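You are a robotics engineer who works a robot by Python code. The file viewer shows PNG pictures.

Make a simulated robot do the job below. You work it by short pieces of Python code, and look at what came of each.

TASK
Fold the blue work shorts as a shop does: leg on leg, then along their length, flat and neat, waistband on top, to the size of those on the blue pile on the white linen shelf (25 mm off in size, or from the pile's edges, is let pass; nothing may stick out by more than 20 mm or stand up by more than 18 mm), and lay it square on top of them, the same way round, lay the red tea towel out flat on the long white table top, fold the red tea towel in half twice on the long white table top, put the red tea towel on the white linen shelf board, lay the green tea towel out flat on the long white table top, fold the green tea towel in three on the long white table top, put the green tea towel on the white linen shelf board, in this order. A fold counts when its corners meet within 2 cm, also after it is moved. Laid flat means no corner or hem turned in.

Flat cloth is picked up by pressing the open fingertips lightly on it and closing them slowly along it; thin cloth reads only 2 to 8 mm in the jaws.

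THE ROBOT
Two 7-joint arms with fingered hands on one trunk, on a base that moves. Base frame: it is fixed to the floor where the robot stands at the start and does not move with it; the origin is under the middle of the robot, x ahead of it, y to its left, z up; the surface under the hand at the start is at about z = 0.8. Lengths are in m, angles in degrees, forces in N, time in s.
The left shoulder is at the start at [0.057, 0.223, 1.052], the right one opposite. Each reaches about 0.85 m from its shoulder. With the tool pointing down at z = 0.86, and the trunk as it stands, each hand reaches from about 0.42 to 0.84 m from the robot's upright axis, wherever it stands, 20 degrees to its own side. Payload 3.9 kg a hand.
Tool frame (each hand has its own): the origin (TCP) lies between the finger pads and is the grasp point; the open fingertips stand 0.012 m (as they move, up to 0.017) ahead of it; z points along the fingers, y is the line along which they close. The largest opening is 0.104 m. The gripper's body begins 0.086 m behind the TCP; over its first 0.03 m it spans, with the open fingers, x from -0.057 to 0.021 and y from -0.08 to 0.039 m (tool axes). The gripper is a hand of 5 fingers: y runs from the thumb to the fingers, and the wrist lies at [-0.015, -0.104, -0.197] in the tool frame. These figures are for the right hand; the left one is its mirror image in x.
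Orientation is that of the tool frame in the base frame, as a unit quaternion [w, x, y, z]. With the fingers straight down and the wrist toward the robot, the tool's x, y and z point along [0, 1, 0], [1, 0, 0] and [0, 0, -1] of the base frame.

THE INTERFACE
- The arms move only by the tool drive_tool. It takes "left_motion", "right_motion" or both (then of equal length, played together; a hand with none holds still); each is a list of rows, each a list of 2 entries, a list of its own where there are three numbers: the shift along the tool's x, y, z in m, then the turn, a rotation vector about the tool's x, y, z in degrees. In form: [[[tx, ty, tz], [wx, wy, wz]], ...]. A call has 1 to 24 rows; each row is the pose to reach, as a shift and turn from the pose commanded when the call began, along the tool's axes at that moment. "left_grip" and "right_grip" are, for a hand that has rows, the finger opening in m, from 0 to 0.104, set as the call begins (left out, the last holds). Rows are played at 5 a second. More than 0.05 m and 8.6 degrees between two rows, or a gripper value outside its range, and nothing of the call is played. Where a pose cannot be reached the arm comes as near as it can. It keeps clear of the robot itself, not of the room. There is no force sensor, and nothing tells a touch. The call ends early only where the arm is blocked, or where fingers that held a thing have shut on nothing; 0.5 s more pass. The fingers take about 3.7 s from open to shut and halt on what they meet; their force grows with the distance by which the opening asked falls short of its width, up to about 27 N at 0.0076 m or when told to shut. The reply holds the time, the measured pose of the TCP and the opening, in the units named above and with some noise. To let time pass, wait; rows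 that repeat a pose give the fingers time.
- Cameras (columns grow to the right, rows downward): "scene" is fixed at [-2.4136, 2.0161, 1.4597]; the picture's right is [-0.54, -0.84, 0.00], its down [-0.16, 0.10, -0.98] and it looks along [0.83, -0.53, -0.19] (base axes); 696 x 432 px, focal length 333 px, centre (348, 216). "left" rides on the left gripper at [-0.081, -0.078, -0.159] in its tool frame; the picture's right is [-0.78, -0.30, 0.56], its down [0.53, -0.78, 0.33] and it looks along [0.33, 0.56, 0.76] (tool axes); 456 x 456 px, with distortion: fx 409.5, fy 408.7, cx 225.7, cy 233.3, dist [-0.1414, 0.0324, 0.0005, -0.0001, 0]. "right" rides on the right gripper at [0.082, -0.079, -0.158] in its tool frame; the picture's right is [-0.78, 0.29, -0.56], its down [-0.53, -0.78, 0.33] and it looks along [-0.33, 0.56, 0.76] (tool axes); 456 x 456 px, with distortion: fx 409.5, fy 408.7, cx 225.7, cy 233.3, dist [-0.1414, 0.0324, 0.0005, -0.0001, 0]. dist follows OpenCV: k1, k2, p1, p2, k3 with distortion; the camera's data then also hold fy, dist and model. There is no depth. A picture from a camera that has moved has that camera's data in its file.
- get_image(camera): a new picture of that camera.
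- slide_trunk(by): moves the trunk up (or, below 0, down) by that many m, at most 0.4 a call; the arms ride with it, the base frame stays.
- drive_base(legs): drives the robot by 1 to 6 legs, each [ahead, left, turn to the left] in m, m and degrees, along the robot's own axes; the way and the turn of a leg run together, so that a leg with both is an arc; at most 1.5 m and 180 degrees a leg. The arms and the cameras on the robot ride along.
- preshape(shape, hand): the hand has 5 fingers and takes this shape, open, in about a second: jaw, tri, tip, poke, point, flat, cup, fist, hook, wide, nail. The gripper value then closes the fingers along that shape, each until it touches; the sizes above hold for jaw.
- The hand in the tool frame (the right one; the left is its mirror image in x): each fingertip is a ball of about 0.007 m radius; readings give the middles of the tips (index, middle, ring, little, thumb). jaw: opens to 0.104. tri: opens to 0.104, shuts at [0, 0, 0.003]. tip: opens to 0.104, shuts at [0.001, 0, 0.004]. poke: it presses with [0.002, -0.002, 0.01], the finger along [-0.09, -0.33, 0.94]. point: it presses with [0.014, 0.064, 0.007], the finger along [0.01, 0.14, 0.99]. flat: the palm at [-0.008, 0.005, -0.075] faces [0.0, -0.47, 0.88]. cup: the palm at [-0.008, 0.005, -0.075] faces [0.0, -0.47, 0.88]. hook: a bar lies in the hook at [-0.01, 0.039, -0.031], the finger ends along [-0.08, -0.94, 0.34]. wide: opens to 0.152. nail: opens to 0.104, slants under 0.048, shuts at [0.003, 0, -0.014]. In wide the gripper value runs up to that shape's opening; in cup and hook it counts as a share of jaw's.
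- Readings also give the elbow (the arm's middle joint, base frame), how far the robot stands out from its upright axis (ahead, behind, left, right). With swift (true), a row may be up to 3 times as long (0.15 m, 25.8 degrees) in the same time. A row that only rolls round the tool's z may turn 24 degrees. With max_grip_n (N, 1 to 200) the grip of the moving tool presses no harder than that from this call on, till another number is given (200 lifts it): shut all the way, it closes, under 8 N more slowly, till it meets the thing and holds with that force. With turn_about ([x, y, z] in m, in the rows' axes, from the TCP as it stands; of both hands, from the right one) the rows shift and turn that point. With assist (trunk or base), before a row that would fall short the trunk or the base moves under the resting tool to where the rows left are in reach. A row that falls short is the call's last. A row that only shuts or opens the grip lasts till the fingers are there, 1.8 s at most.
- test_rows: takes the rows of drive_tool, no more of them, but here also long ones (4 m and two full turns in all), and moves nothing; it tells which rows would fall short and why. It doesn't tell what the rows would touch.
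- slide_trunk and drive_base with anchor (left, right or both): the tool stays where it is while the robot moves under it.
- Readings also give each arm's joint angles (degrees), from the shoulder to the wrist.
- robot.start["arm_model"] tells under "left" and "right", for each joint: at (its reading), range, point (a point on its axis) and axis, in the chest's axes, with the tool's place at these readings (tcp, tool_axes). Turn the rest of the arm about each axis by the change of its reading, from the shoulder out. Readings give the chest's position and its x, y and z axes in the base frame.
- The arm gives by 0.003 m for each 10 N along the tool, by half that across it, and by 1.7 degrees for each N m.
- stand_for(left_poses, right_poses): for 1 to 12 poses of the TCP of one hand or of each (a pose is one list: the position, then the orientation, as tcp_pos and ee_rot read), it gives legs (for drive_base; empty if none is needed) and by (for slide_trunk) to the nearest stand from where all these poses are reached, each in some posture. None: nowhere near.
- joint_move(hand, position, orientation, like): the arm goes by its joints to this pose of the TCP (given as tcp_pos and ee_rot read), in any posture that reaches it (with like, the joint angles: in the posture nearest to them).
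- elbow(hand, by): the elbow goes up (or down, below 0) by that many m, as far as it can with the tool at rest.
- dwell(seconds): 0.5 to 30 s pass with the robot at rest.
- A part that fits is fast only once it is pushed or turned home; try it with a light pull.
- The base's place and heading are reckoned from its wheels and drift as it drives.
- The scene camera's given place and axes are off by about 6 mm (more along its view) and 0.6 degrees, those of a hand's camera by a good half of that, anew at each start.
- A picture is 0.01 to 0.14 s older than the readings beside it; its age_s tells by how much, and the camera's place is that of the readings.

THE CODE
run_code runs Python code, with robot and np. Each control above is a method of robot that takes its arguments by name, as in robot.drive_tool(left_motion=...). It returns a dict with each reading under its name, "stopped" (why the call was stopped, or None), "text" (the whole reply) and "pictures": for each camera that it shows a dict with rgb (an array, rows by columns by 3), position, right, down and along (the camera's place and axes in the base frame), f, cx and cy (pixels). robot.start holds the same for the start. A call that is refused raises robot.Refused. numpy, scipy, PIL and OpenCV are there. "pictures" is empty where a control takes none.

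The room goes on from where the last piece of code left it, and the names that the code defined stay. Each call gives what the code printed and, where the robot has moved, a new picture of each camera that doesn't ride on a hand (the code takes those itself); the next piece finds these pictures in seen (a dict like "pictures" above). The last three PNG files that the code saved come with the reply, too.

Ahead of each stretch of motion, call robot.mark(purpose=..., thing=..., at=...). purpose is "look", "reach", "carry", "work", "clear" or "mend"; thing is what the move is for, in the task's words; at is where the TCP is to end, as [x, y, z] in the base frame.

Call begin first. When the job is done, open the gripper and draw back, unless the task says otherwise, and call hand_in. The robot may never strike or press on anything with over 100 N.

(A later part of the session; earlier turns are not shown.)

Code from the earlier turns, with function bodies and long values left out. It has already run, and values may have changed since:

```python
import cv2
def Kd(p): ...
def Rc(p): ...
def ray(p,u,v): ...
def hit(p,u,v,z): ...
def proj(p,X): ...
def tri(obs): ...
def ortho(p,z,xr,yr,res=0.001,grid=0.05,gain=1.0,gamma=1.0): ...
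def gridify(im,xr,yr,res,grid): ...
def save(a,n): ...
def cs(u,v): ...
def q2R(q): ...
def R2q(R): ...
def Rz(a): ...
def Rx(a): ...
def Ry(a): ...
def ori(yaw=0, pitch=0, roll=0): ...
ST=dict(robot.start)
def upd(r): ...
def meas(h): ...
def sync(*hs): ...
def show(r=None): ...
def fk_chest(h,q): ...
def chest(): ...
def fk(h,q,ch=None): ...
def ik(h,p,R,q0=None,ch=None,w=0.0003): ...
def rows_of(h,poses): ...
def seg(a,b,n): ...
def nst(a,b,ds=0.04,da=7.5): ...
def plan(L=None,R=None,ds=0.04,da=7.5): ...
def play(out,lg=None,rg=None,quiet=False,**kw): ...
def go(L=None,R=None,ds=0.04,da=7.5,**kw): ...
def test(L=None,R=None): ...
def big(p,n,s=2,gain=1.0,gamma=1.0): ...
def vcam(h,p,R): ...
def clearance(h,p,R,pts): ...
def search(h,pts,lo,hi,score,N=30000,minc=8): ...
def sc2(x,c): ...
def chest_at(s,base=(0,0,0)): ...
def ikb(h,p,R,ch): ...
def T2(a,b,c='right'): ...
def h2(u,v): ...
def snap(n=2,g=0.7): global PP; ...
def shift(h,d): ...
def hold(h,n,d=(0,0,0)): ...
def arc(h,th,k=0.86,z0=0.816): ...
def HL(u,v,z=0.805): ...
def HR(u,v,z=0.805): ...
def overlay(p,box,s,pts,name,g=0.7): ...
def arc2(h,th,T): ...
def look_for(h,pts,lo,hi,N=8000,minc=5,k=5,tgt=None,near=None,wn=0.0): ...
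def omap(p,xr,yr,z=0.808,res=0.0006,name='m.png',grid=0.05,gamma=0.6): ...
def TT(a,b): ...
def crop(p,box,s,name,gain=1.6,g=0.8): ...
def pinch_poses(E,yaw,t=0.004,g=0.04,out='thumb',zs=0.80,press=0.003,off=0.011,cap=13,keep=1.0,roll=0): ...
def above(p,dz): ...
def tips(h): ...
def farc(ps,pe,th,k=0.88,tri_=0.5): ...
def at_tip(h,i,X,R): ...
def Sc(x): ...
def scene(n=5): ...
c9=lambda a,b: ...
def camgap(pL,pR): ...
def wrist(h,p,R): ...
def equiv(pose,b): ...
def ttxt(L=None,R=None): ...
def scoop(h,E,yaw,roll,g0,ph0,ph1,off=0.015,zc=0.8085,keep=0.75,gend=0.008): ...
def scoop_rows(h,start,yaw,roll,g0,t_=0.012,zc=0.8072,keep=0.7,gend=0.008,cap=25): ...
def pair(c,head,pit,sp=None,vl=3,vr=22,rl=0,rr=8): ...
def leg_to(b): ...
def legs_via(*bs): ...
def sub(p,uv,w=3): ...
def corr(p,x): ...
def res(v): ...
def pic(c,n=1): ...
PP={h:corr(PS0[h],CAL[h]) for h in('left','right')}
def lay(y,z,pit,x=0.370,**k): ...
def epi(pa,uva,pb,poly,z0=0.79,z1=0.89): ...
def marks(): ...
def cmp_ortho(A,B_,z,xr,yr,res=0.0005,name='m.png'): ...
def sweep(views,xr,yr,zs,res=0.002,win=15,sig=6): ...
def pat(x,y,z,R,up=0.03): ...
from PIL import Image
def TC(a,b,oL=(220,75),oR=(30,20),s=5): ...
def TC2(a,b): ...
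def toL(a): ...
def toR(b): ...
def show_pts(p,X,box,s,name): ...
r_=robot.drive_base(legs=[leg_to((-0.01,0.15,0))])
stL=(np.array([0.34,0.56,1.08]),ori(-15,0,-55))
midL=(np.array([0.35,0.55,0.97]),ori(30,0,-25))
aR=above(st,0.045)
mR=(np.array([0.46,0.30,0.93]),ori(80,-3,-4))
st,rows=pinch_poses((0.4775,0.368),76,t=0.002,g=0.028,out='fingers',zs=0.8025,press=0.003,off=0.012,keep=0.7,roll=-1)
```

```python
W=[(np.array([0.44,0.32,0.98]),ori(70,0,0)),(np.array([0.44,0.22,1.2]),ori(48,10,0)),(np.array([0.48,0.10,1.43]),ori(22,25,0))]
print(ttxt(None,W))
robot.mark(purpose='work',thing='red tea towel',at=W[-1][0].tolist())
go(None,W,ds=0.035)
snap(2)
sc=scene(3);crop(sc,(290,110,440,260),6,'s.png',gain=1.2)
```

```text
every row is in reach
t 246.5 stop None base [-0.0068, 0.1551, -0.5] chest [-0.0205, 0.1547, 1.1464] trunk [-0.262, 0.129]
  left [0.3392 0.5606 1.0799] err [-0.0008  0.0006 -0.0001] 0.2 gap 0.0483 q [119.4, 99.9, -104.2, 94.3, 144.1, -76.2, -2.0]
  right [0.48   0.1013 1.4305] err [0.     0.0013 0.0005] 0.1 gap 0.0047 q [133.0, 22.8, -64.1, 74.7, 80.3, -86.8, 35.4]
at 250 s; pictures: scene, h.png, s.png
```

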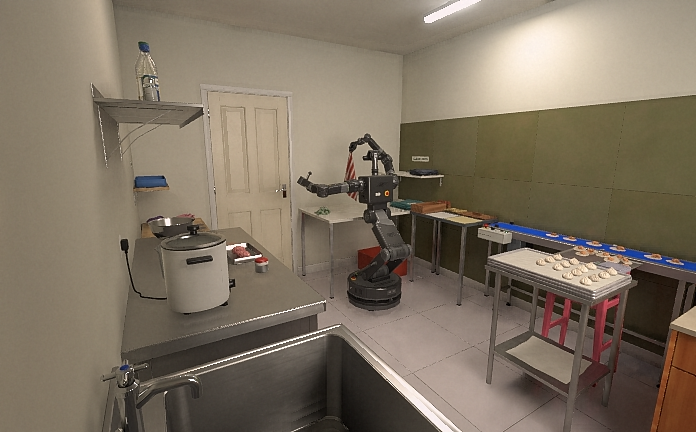

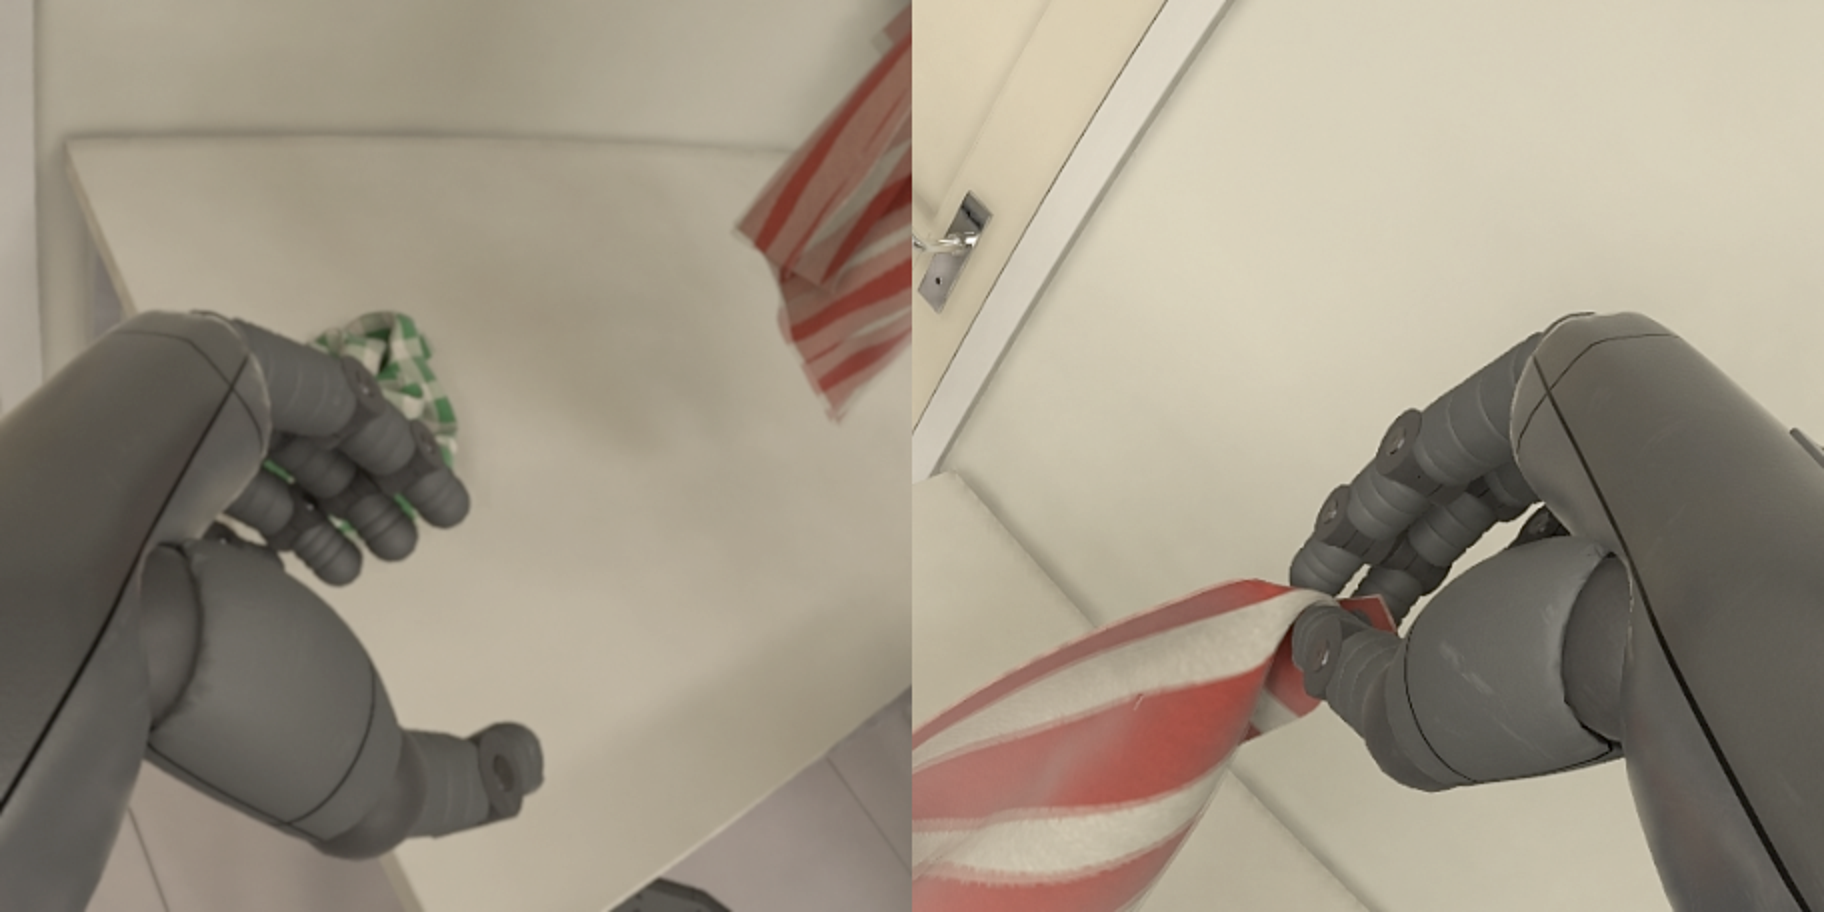

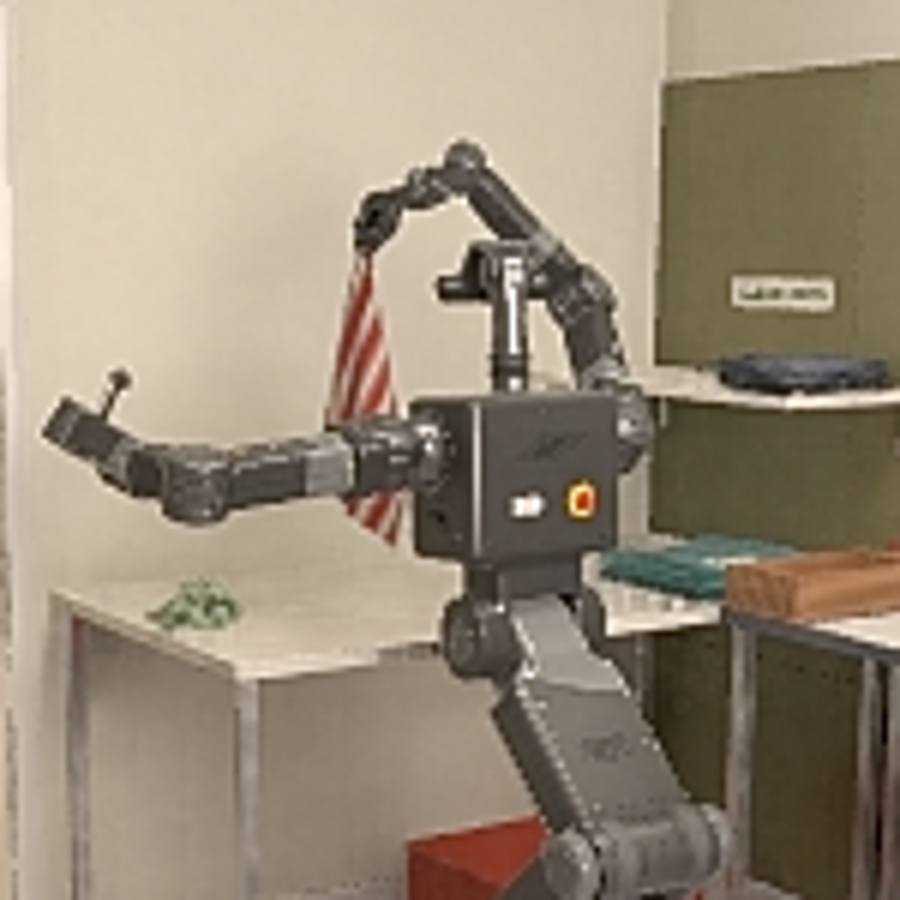

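```python
snap(1);A0=PP['left']['rgb'].astype(float)
import time;time.sleep(0.4)
snap(1);print(np.abs(PP['left']['rgb']-A0)[:220,350:].mean())
sc=scene(1);crop(sc,(320,130,400,220),10,'s.png',gain=1.2)
print(proj(sc,np.array([(0.48,0.10,z) for z in (1.43,1.1,1.0,0.95,0.9)])).round(1))
```

```text
1.6479702687249858
[[351.1 151.4]
 [351.2 183.6]
 [351.3 193.2]
 [351.3 197.9]
 [351.3 202.6]]
at 252 s; pictures: h.png, s.png
```

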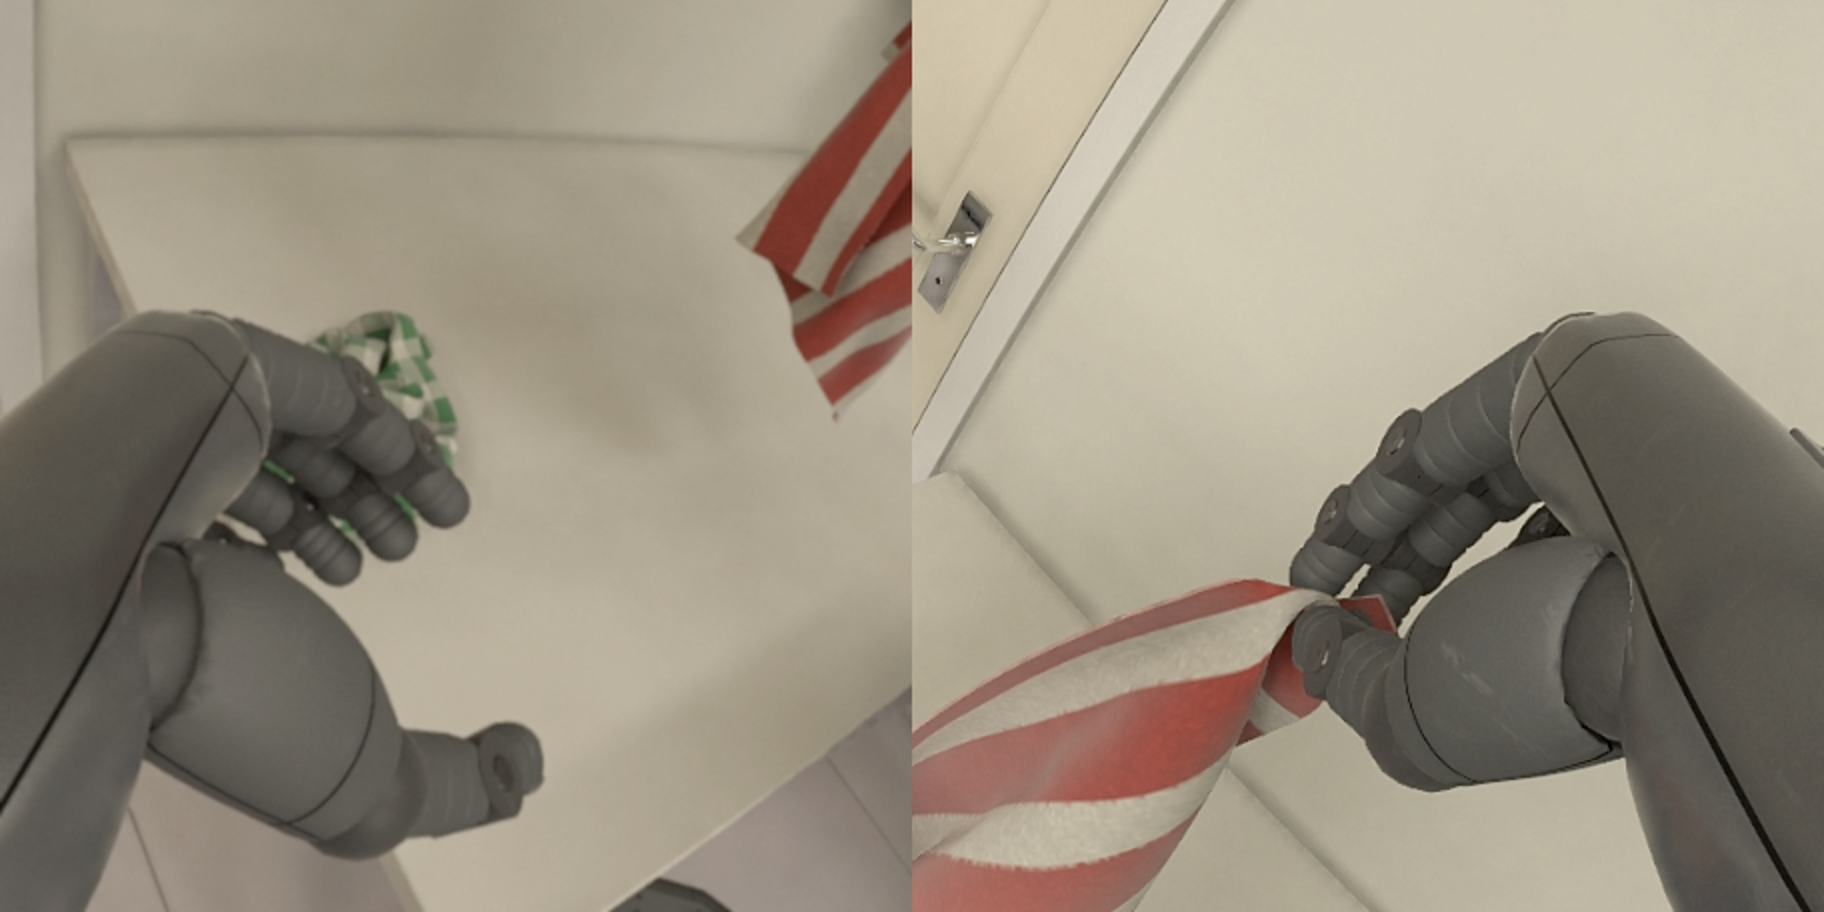

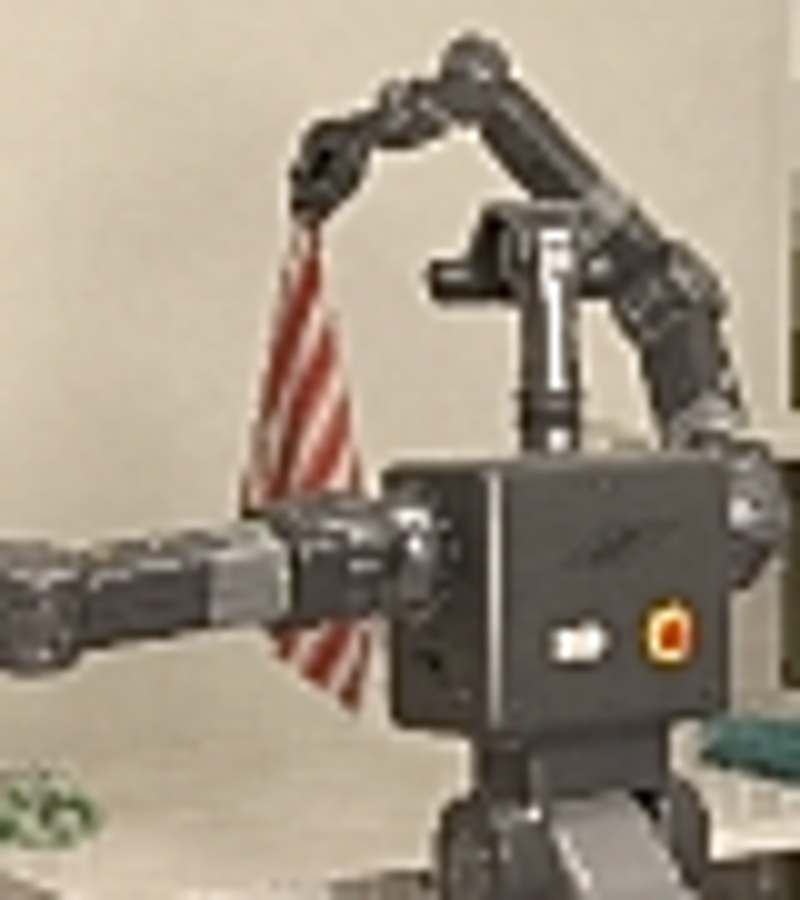

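```python
PL1=pic('left',4)
o_=np.array(PL1['position']);print(o_)
for nm,uv in [('A',(828,295)),('fold',(738,238)),('C',(836,419)),('D',(884,50)),('hemtop',(910,160))]:
    d_=ray(PL1,*h2(*uv));print(nm,[(o_+d_*((y-o_[1])/d_[1])).round(3).tolist() for y in (0.18,0.14,0.10,0.06)])
crop(PL1,(340,0,456,230),5,'c1.png',gain=1.5)
```

```text
[0.28172398 0.65843163 1.23643796]
A [[0.445, 0.18, 1.033], [0.458, 0.14, 1.016], [0.472, 0.1, 0.999], [0.486, 0.06, 0.982]]
fold [[0.517, 0.18, 1.02], [0.537, 0.14, 1.002], [0.557, 0.1, 0.984], [0.577, 0.06, 0.965]]
C [[0.39, 0.18, 0.978], [0.399, 0.14, 0.956], [0.408, 0.1, 0.934], [0.417, 0.06, 0.913]]
D [[0.505, 0.18, 1.161], [0.524, 0.14, 1.155], [0.543, 0.1, 1.148], [0.561, 0.06, 1.142]]
hemtop [[0.455, 0.18, 1.123], [0.47, 0.14, 1.114], [0.484, 0.1, 1.104], [0.498, 0.06, 1.095]]
at 252 s; pictures: c1.png
```

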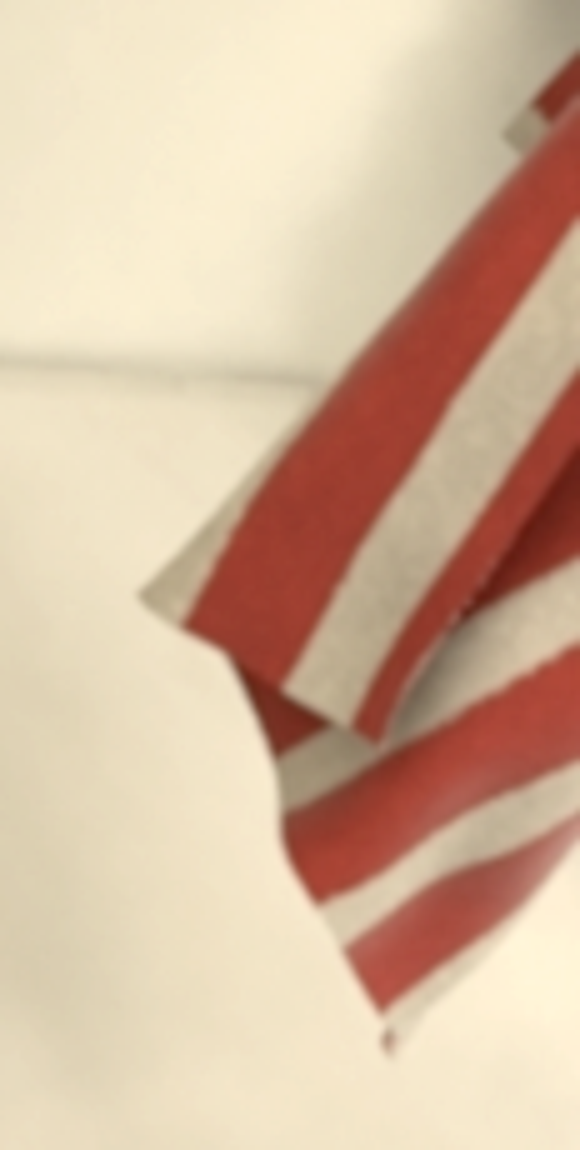

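```python
def hs(psi,roll=-90,pit=0): return ori(psi+90,pit,roll)
pR=(np.array([0.56,0.10,1.41]),ori(-30,25,0))
pL=(np.array([0.46,0.30,1.01]),hs(-62,-85))
print(pL[1][:,2].round(2),pL[1][:,0].round(2))
vc=vcam('left',*pL);print(vc['position'].round(3),proj(vc,np.array([(0.58,0.14,0.996),(0.58,0.14,1.1),(0.50,0.16,0.9),(0.62,0.08,0.99)])).round())
print(ttxt([pL],[pR]));print(ik('left',*pL),ik('right',*pR),ik('left',np.array([0.58,0.135,1.01]),hs(-55,-85)))
```

```text
[ 0.47 -0.88 -0.09] [-0.04  0.08 -1.  ]
[0.319 0.396 1.105] [[343. 317.]
 [448. 254.]
 [249. 430.]
 [363. 323.]]
left hand would fall short: row 1 (row 1: joint 3, 5 at its end (1 is at the shoulder); short by 0.094 m and 17.0 degrees; another posture of the arm reaches the last pose; with assist the robot looks for a place from which the rows are in reach)
(array([  80.,   71., -106.,  132.,  144.,   42.,   18.]), 0.0, 0.0) (array([ 138.,   -4.,  -86.,   41.,   59., -102.,   60.]), 0.0, 0.0) (array([ 69.,  30., -85., 106., 162.,  57.,  -5.]), 0.0, 0.0)
at 252 s; pictures: scene
```

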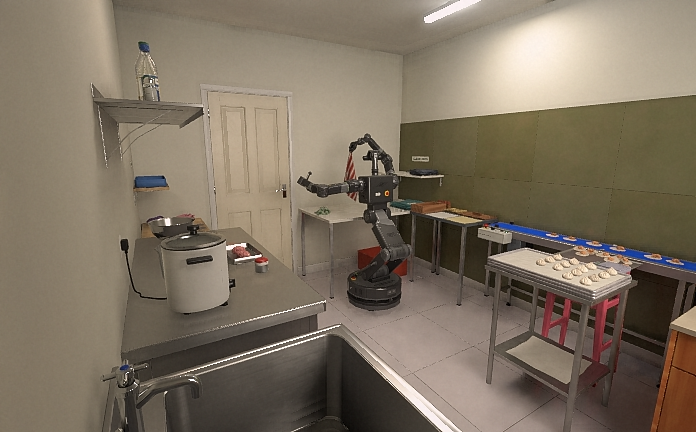

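```python
Aest=np.array([0.578,0.138,0.996])
for yaw,pit,ro in [(40,0,-50),(35,0,-55),(30,0,-60),(45,0,-60),(30,-10,-60)]:
    R_=ori(yaw,pit,ro);out_=np.array([np.cos(np.radians(yaw+90)),np.sin(np.radians(yaw+90)),0])
    g=(Aest+[0,0,0.015]-0.015*out_,R_);pre=(Aest+0.15*out_+[0,0,0.04],R_)
    vc=vcam('left',*pre)
    print(yaw,pit,ro,vc['position'].round(2),proj(vc,np.array([Aest,Aest+[0,0,0.1],(0.50,0.16,0.9)])).round().tolist(),ik('left',*g)[0],ttxt([pre,g],[pR,pR])[:120])
```

```text
40 0 -50 [0.38 0.25 1.2 ] [[412.0, 300.0], [515.0, 203.0], [304.0, 428.0]] [ 121.   17. -145.   98.  162.   30.   45.] every row is in reach
35 0 -55 [0.38 0.28 1.19] [[398.0, 310.0], [503.0, 219.0], [295.0, 440.0]] [ 121.   17. -145.   99.  162.   34.   45.] every row is in reach
30 0 -60 [0.39 0.31 1.19] [[384.0, 319.0], [491.0, 234.0], [284.0, 452.0]] [ 121.   16. -145.  100.  162.   37.   45.] every row is in reach
45 0 -60 [0.35 0.26 1.19] [[384.0, 319.0], [491.0, 234.0], [263.0, 434.0]] [ 39.  -7. -31. 103. 162.  78. -83.] every row is in reach
30 -10 -60 [0.41 0.33 1.2 ] [[380.0, 310.0], [500.0, 249.0], [269.0, 424.0]] [ 96.  29. -98. 102.  33. -52. 155.] every row is in reach
at 252 s; pictures: scene
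```

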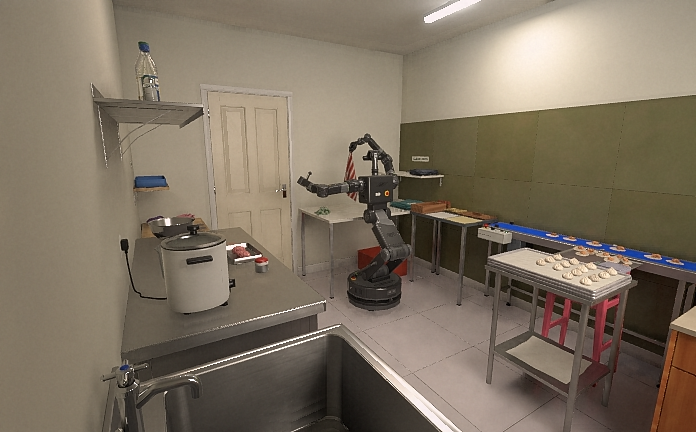

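```python
R_=ori(35,-5,-55);out_=np.array([np.cos(np.radians(122)),np.sin(np.radians(122)),0])
pre=(Aest+0.16*out_+[0,0,0.035],R_)
pl_=plan([pre],[pR],0.03,6)
print(len(pl_['left']),robot.test_rows(left_motion=rows_of('left',pl_['left']),right_motion=rows_of('right',pl_['right']))['text'][:200])
robot.mark(purpose='reach',thing='red tea towel',at=Aest.tolist())
play(pl_,lg=0.04)
```

```text
11 every row is in reach
left fingertips at the last pose, as now bent (base frame): [[0.523, 0.287, 1.031], [0.517, 0.294, 1.017], [0.509, 0.304, 1.006], [0.5, 0.321, 1.0], [0.468, 0.253, 1.032]]
right 
t 255.0 stop None base [-0.0068, 0.1551, -0.5] chest [-0.0193, 0.1543, 1.1472] trunk [-0.262, 0.129]
  left [0.4946 0.2742 1.0301] err [ 0.0014  0.0005 -0.0009] 0.4 gap 0.0405 q [101.6, 57.3, -100.4, 131.0, 32.8, -60.4, 149.9]
  right [0.5614 0.1009 1.4091] err [ 0.0014  0.0009 -0.0009] 0.3 gap 0.0045 q [138.4, -3.9, -85.6, 42.4, 58.5, -102.3, 60.6]
at 255 s; pictures: scene
```

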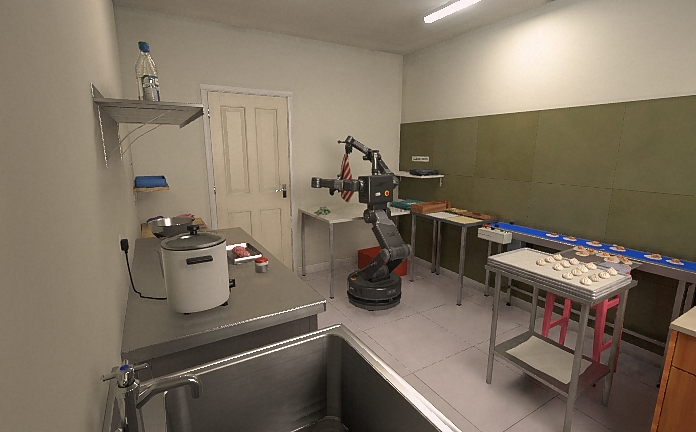

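```python
def settle(c='left',box=(slice(0,456),slice(0,456)),nmax=4):
    a=pic(c,1)['rgb'].astype(float)
    for i in range(nmax):
        b=pic(c,1)['rgb'].astype(float);d=np.abs(cv2.blur(a-b,(5,5)));m=(d.max(2)>12).mean();a=b
        if m<0.0005:break
    print('settle',i,m)
import cv2
settle();snap(1);show()
sc=scene(1);crop(sc,(310,130,400,220),10,'s.png',gain=1.2)
```

```text
settle 2 0.0
t 255.0 stop None base [-0.0068, 0.1551, -0.5] chest [-0.0193, 0.1543, 1.1472] trunk [-0.262, 0.129]
  left [0.4946 0.2742 1.0301] err [ 0.0014  0.0005 -0.0009] 0.4 gap 0.0405 q [101.6, 57.3, -100.4, 131.0, 32.8, -60.4, 149.9]
  right [0.5614 0.1009 1.4091] err [ 0.0014  0.0009 -0.0009] 0.3 gap 0.0045 q [138.4, -3.9, -85.6, 42.4, 58.5, -102.3, 60.6]
at 257 s; pictures: h.png, s.png
```

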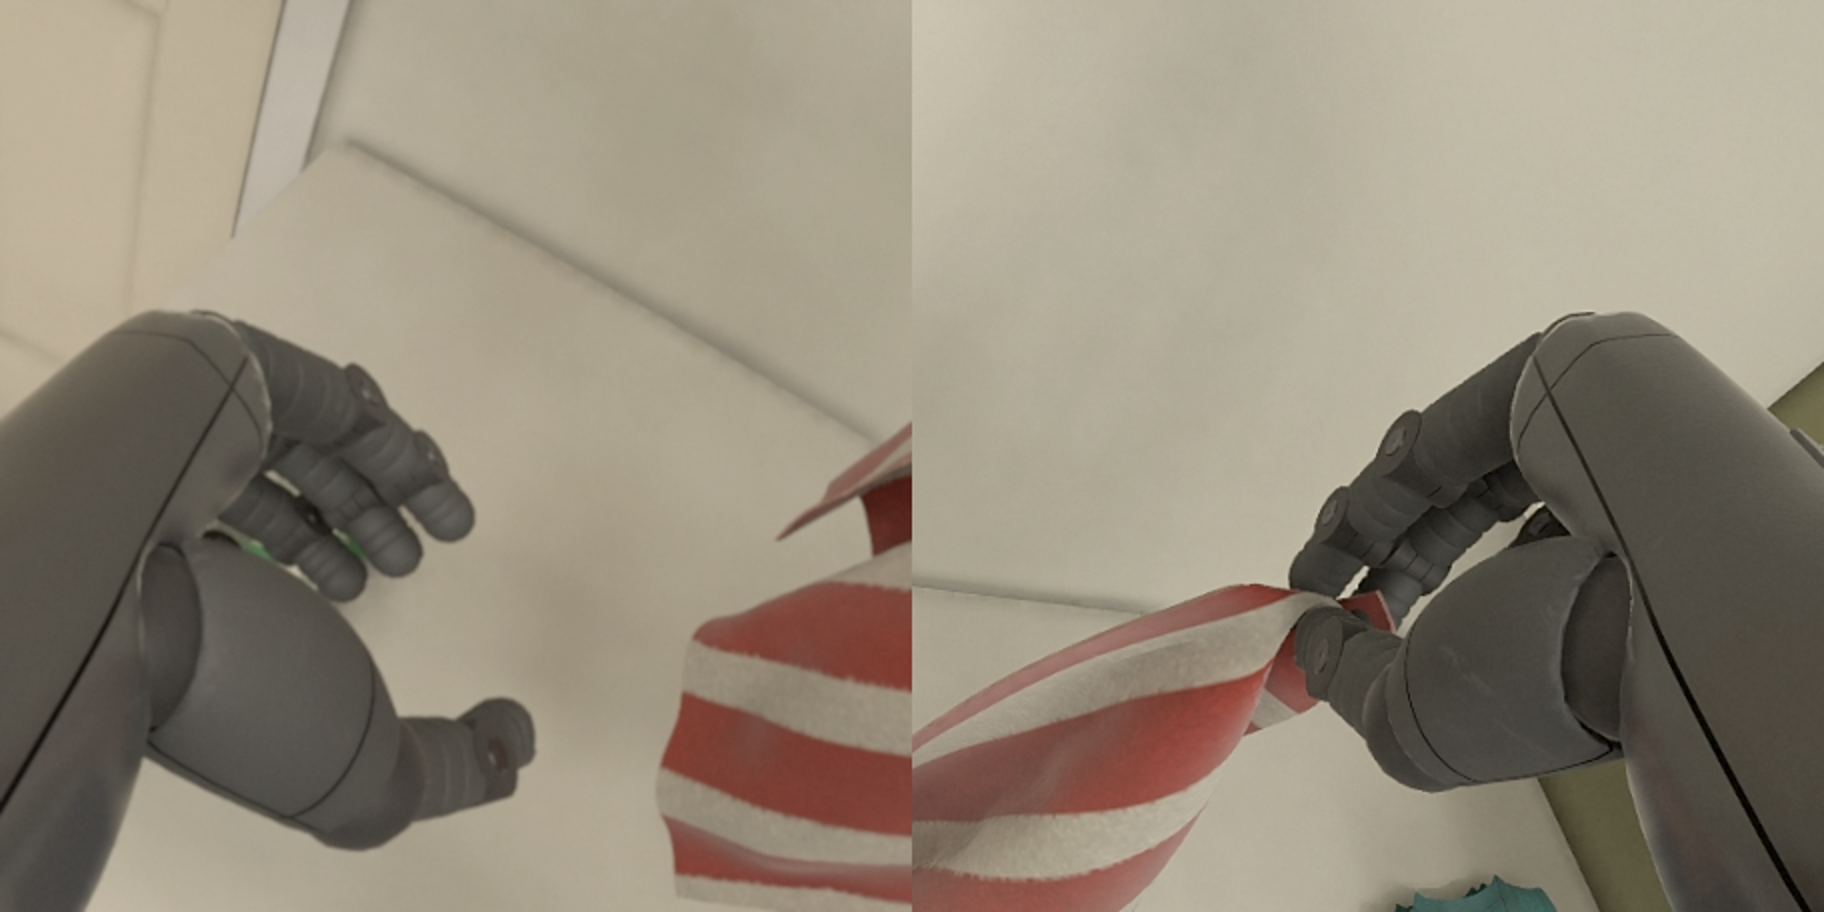

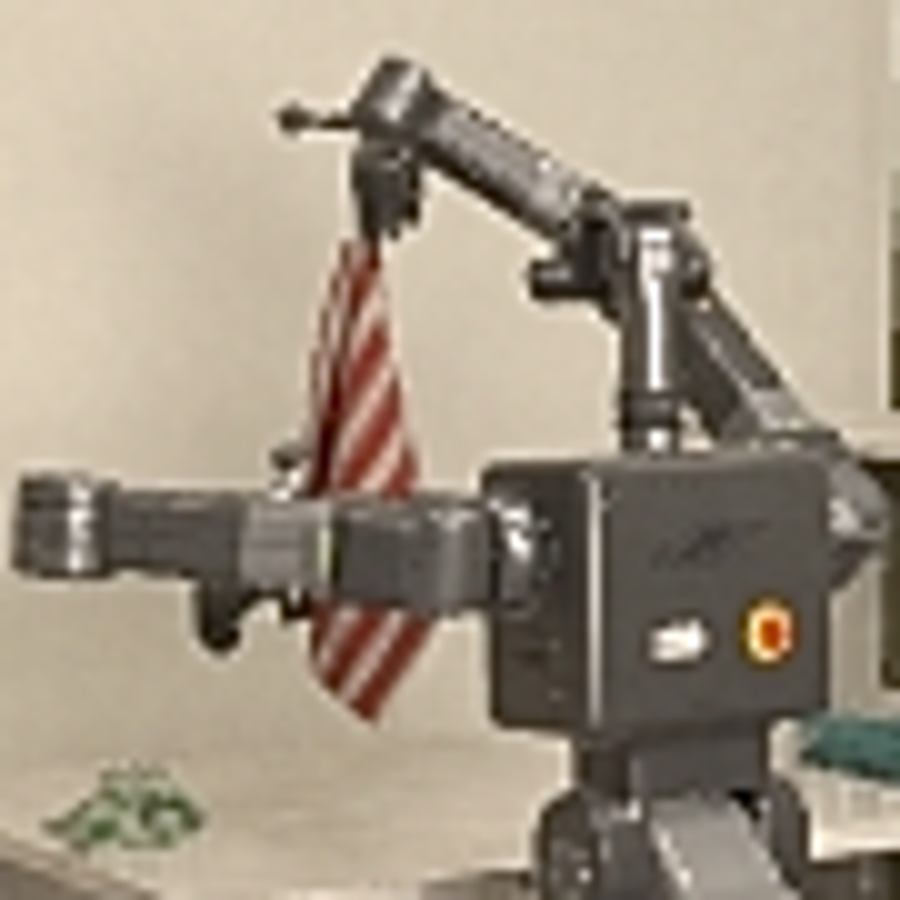

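```python
PA=pic('left',2)
for z in (1.02,1.0,0.98): print(z,HL(778,540,z))
print(PA['position'])
# transfer of the earlier ray: rotate about the hanging axis
o1=np.array(PL1['position']);d1=ray(PL1,*h2(828,295));Rr=Rz(-52)
o1t=Rr@(o1-np.array([0.48,0.1013,1.4305]))+np.array([0.5614,0.1009,1.4091]);d1t=Rr@d1
o2=np.array(PA['position']);d2=ray(PA,*h2(778,540))
M1=np.eye(3)-np.outer(d1t,d1t);M2=np.eye(3)-np.outer(d2,d2);X=np.linalg.solve(M1+M2,M1@o1t+M2@o2);print(X,np.linalg.norm(M1@(X-o1t)))
```

```text
1.02 [0.5778 0.1779 1.02  ]
1.0 [0.5993 0.1633 1.    ]
0.98 [0.6208 0.1488 0.98  ]
[0.39257508 0.30325783 1.19219917]
[0.59427834 0.16643544 1.00545741] 0.0007860801190830621
at 257 s; pictures: none, as the robot has not moved
```

```python
A_=X.copy();yawA=42
R_=ori(yawA,-5,-55);out_=np.array([np.cos(np.radians(yawA+90)),np.sin(np.radians(yawA+90)),0])
G=A_-0.015*out_+[0,0,0.018]
go([(G+0.06*out_+[0,0,0.015],R_)],None,ds=0.03,lg=0.032)
snap(1)
```

```text
t 259.1 stop None base [-0.0068, 0.1551, -0.5] chest [-0.0191, 0.1538, 1.1473] trunk [-0.262, 0.129]
  left [0.5643 0.2002 1.038 ] err [ 0.0001  0.0003 -0.0005] 0.4 gap 0.0315 q [101.7, 36.0, -98.9, 114.2, 34.8, -69.4, 156.7]
  right [0.5612 0.1011 1.4098] err [ 0.0012  0.0011 -0.0002] 0.3 gap 0.0045 q [138.5, -4.3, -85.5, 41.3, 58.7, -102.3, 60.0]
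at 259 s; pictures: scene, h.png
```

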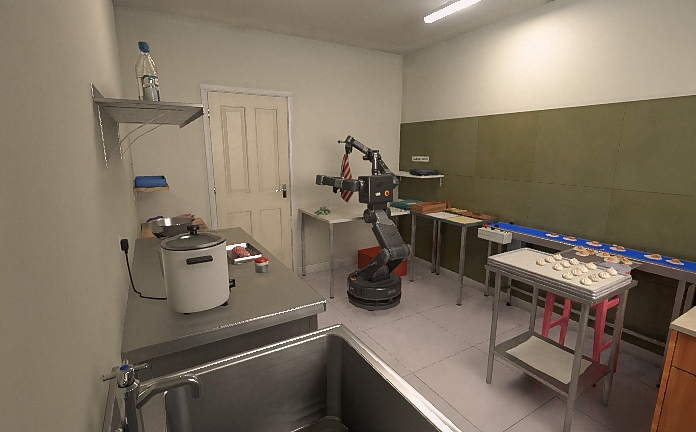

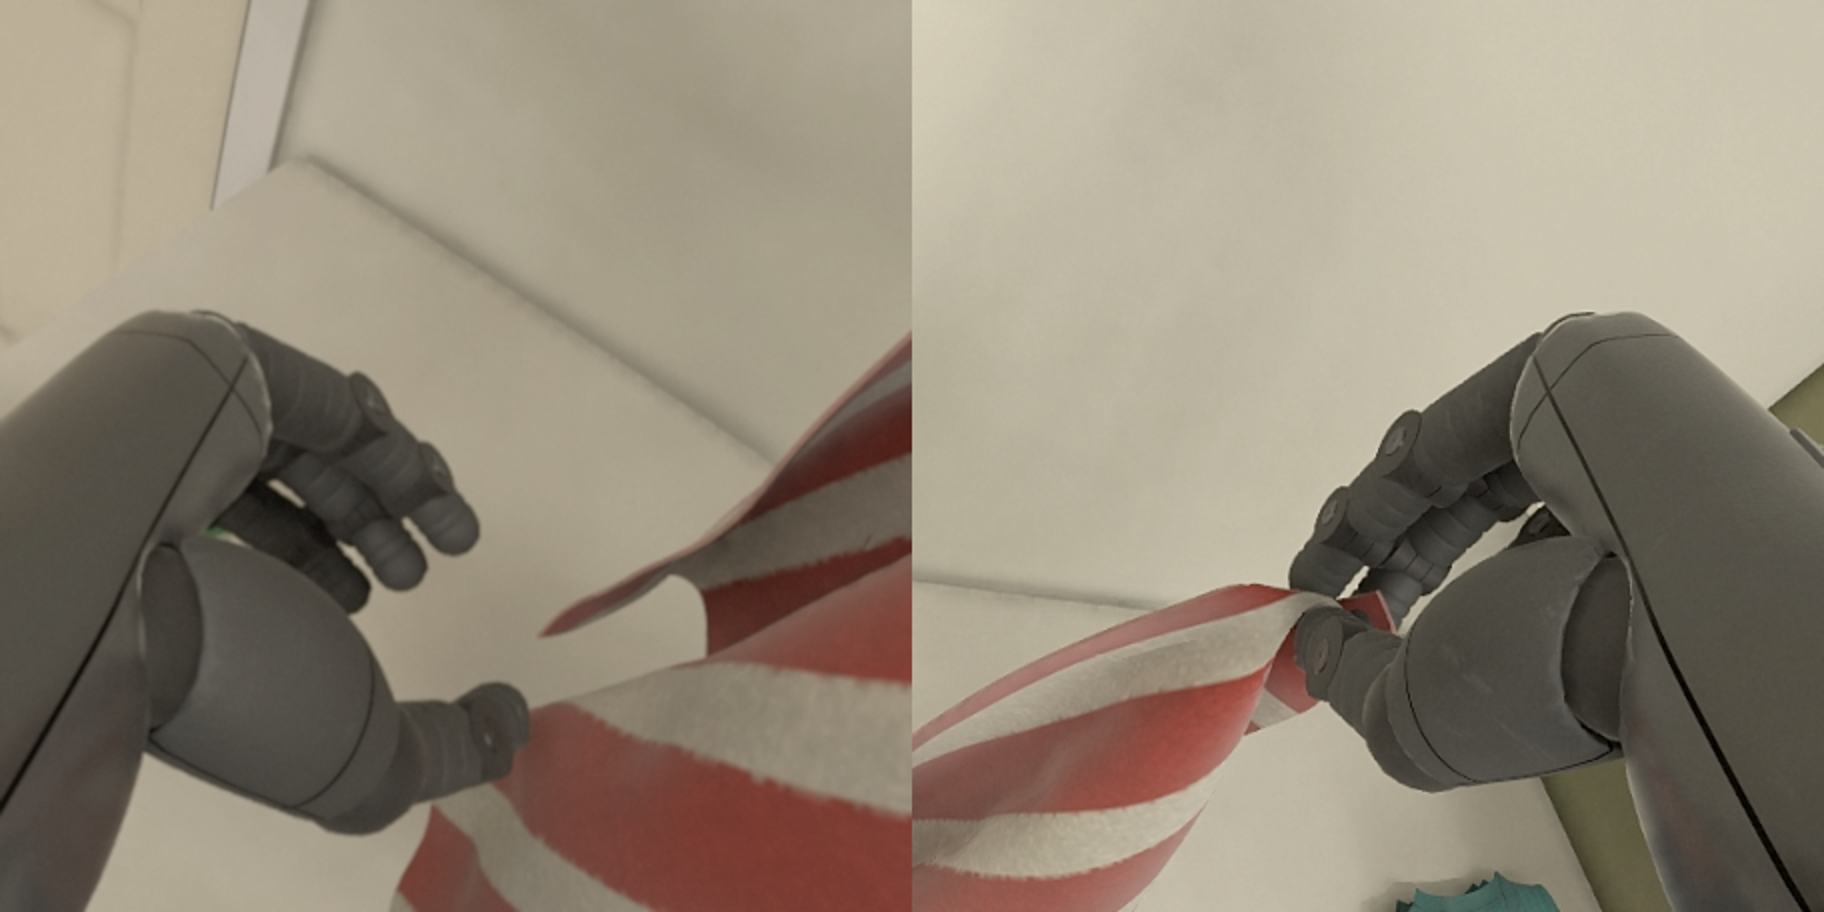

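```python
PB=PP['left']
def T2(a,b,p1=None,p2=None):
    X,e=tri([(p1 or PA,*h2(*a)),(p2 or PB,*h2(*b))]);return X.round(4),e
print('A',T2((778,540),(539,636)))
print('pleat r/w',T2((693,638),(433,804)))
print('pleat r/w2',T2((828,582),(562,701)))
print('valley',T2((862,495),(688,578)))
print(proj(PB,A_)*2+.5)
print('tips at grasp',(G+np.array(ST['left_fingertips'])@R_.T).round(3))
```

```text
A (array([0.5885, 0.1712, 1.0105]), [0.0006, 0.0006])
pleat r/w (array([0.5471, 0.1793, 0.9851]), [0.0079, 0.0079])
pleat r/w2 (array([0.565 , 0.1631, 1.0263]), [0.0004, 0.0004])
valley (array([0.6353, 0.1332, 1.011 ]), [0.0021, 0.0021])
[[552.29594293 638.0765926 ]]
tips at grasp [[0.627 0.166 1.024]
 [0.619 0.172 1.01 ]
 [0.609 0.181 0.999]
 [0.599 0.196 0.994]
 [0.588 0.137 1.024]]
at 259 s; pictures: none, as the robot has not moved
```

```python
yd=np.array([np.cos(np.radians(yawA)),np.sin(np.radians(yawA)),0])
G=np.array([0.6017,0.160,1.0275])
go([(G+0.03*out_+0.014*yd+[0,0,0.005],R_),(G+0.008*yd,R_)],None,ds=0.015,quiet=True)
snap(1);Image.open('h.png').save('h0.png')
```

```text
at 262 s; pictures: scene, h.png, h0.png
```

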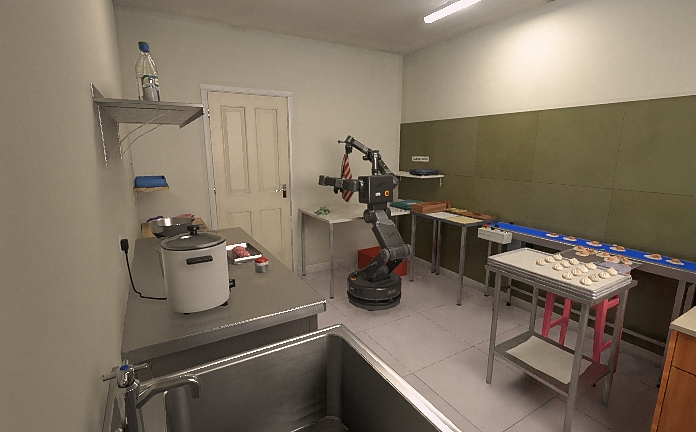

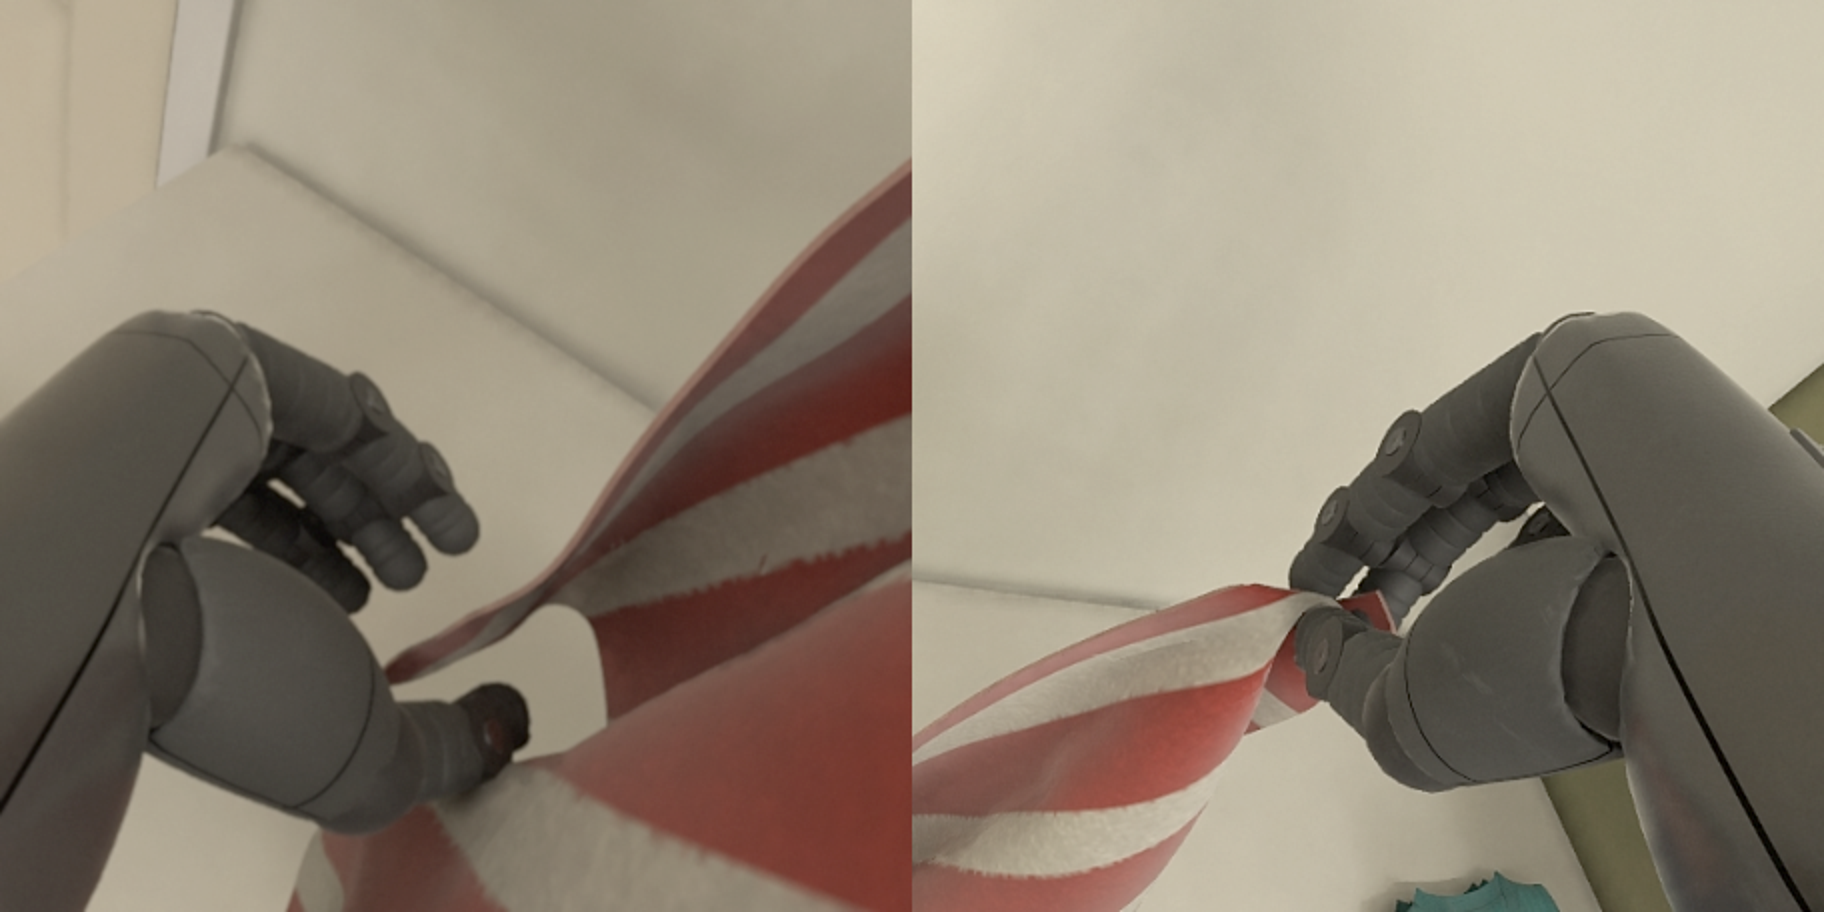

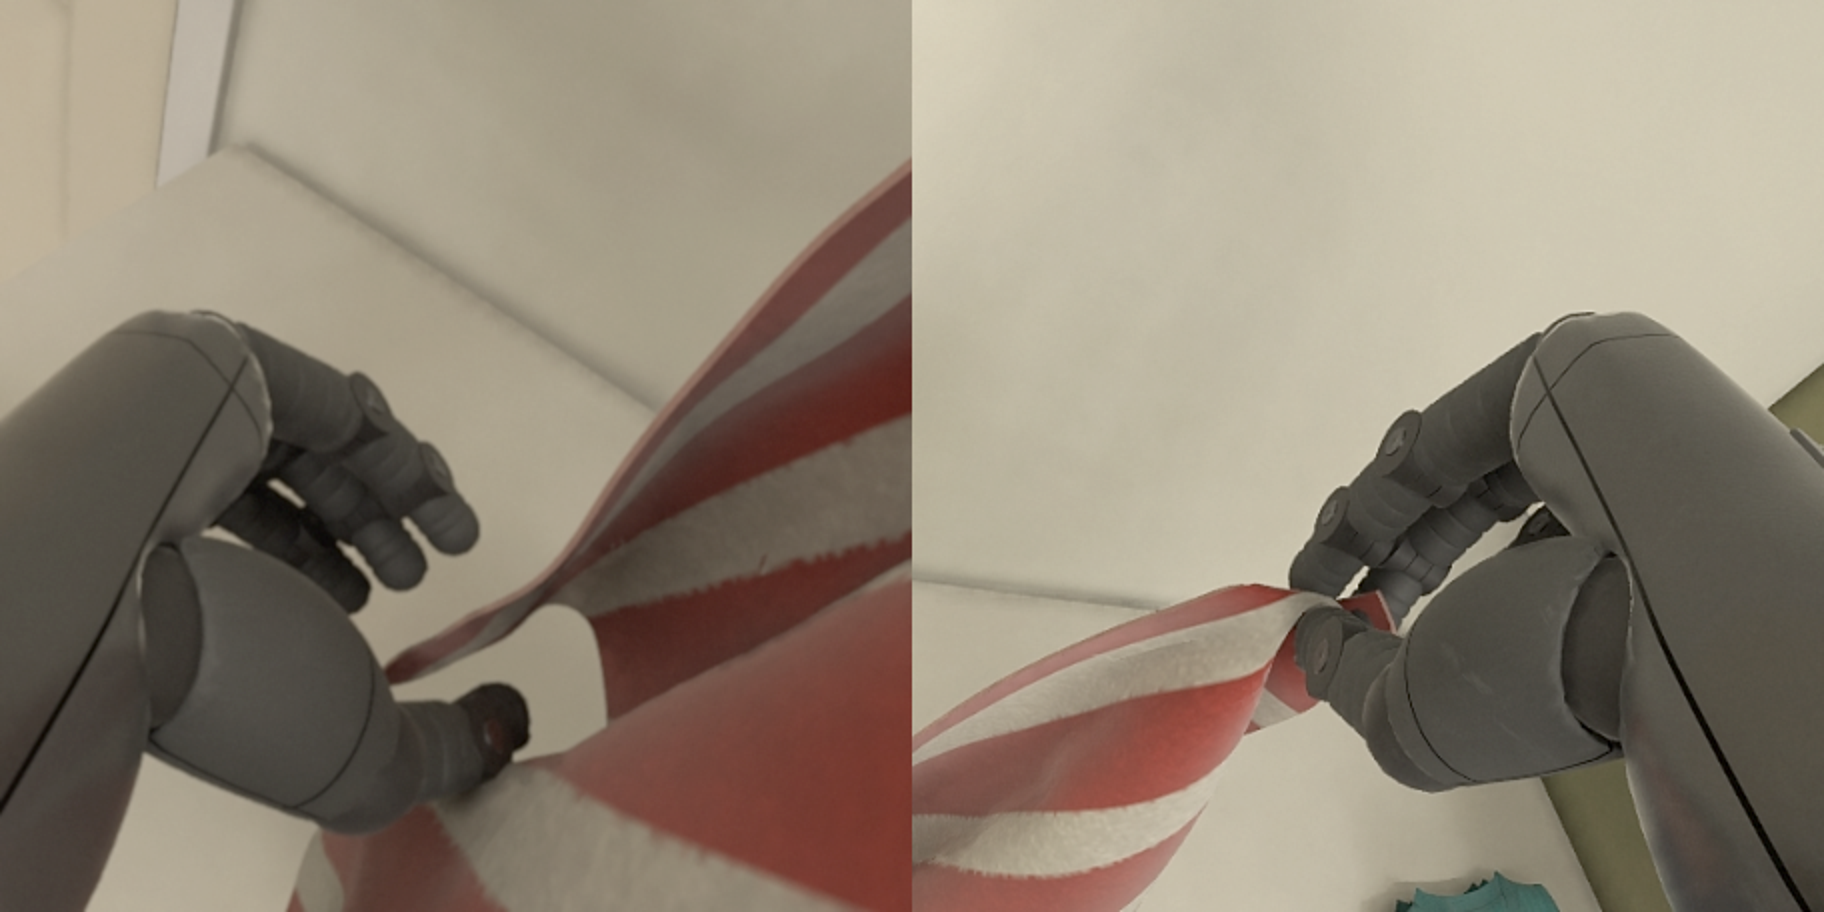

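```python
play({'left':hold('left',4,-0.005*yd)+[shift('left',-0.005*yd)]*3},lg=0.0,max_grip_n=18)
snap(1)
```

```text
t 263.5 stop None base [-0.0068, 0.1551, -0.5] chest [-0.0186, 0.1534, 1.1467] trunk [-0.262, 0.129]
  left [0.6039 0.1622 1.0269] err [-0.      0.0002 -0.0006] 0.3 gap 0.0 q [99.5, 27.5, -98.6, 102.5, 34.5, -66.6, 155.4]
  right [0.561  0.1008 1.4096] err [ 0.001   0.0008 -0.0004] 0.3 gap 0.0045 q [138.6, -4.3, -85.4, 41.4, 58.7, -102.4, 60.0]
at 265 s; pictures: scene, h.png
```

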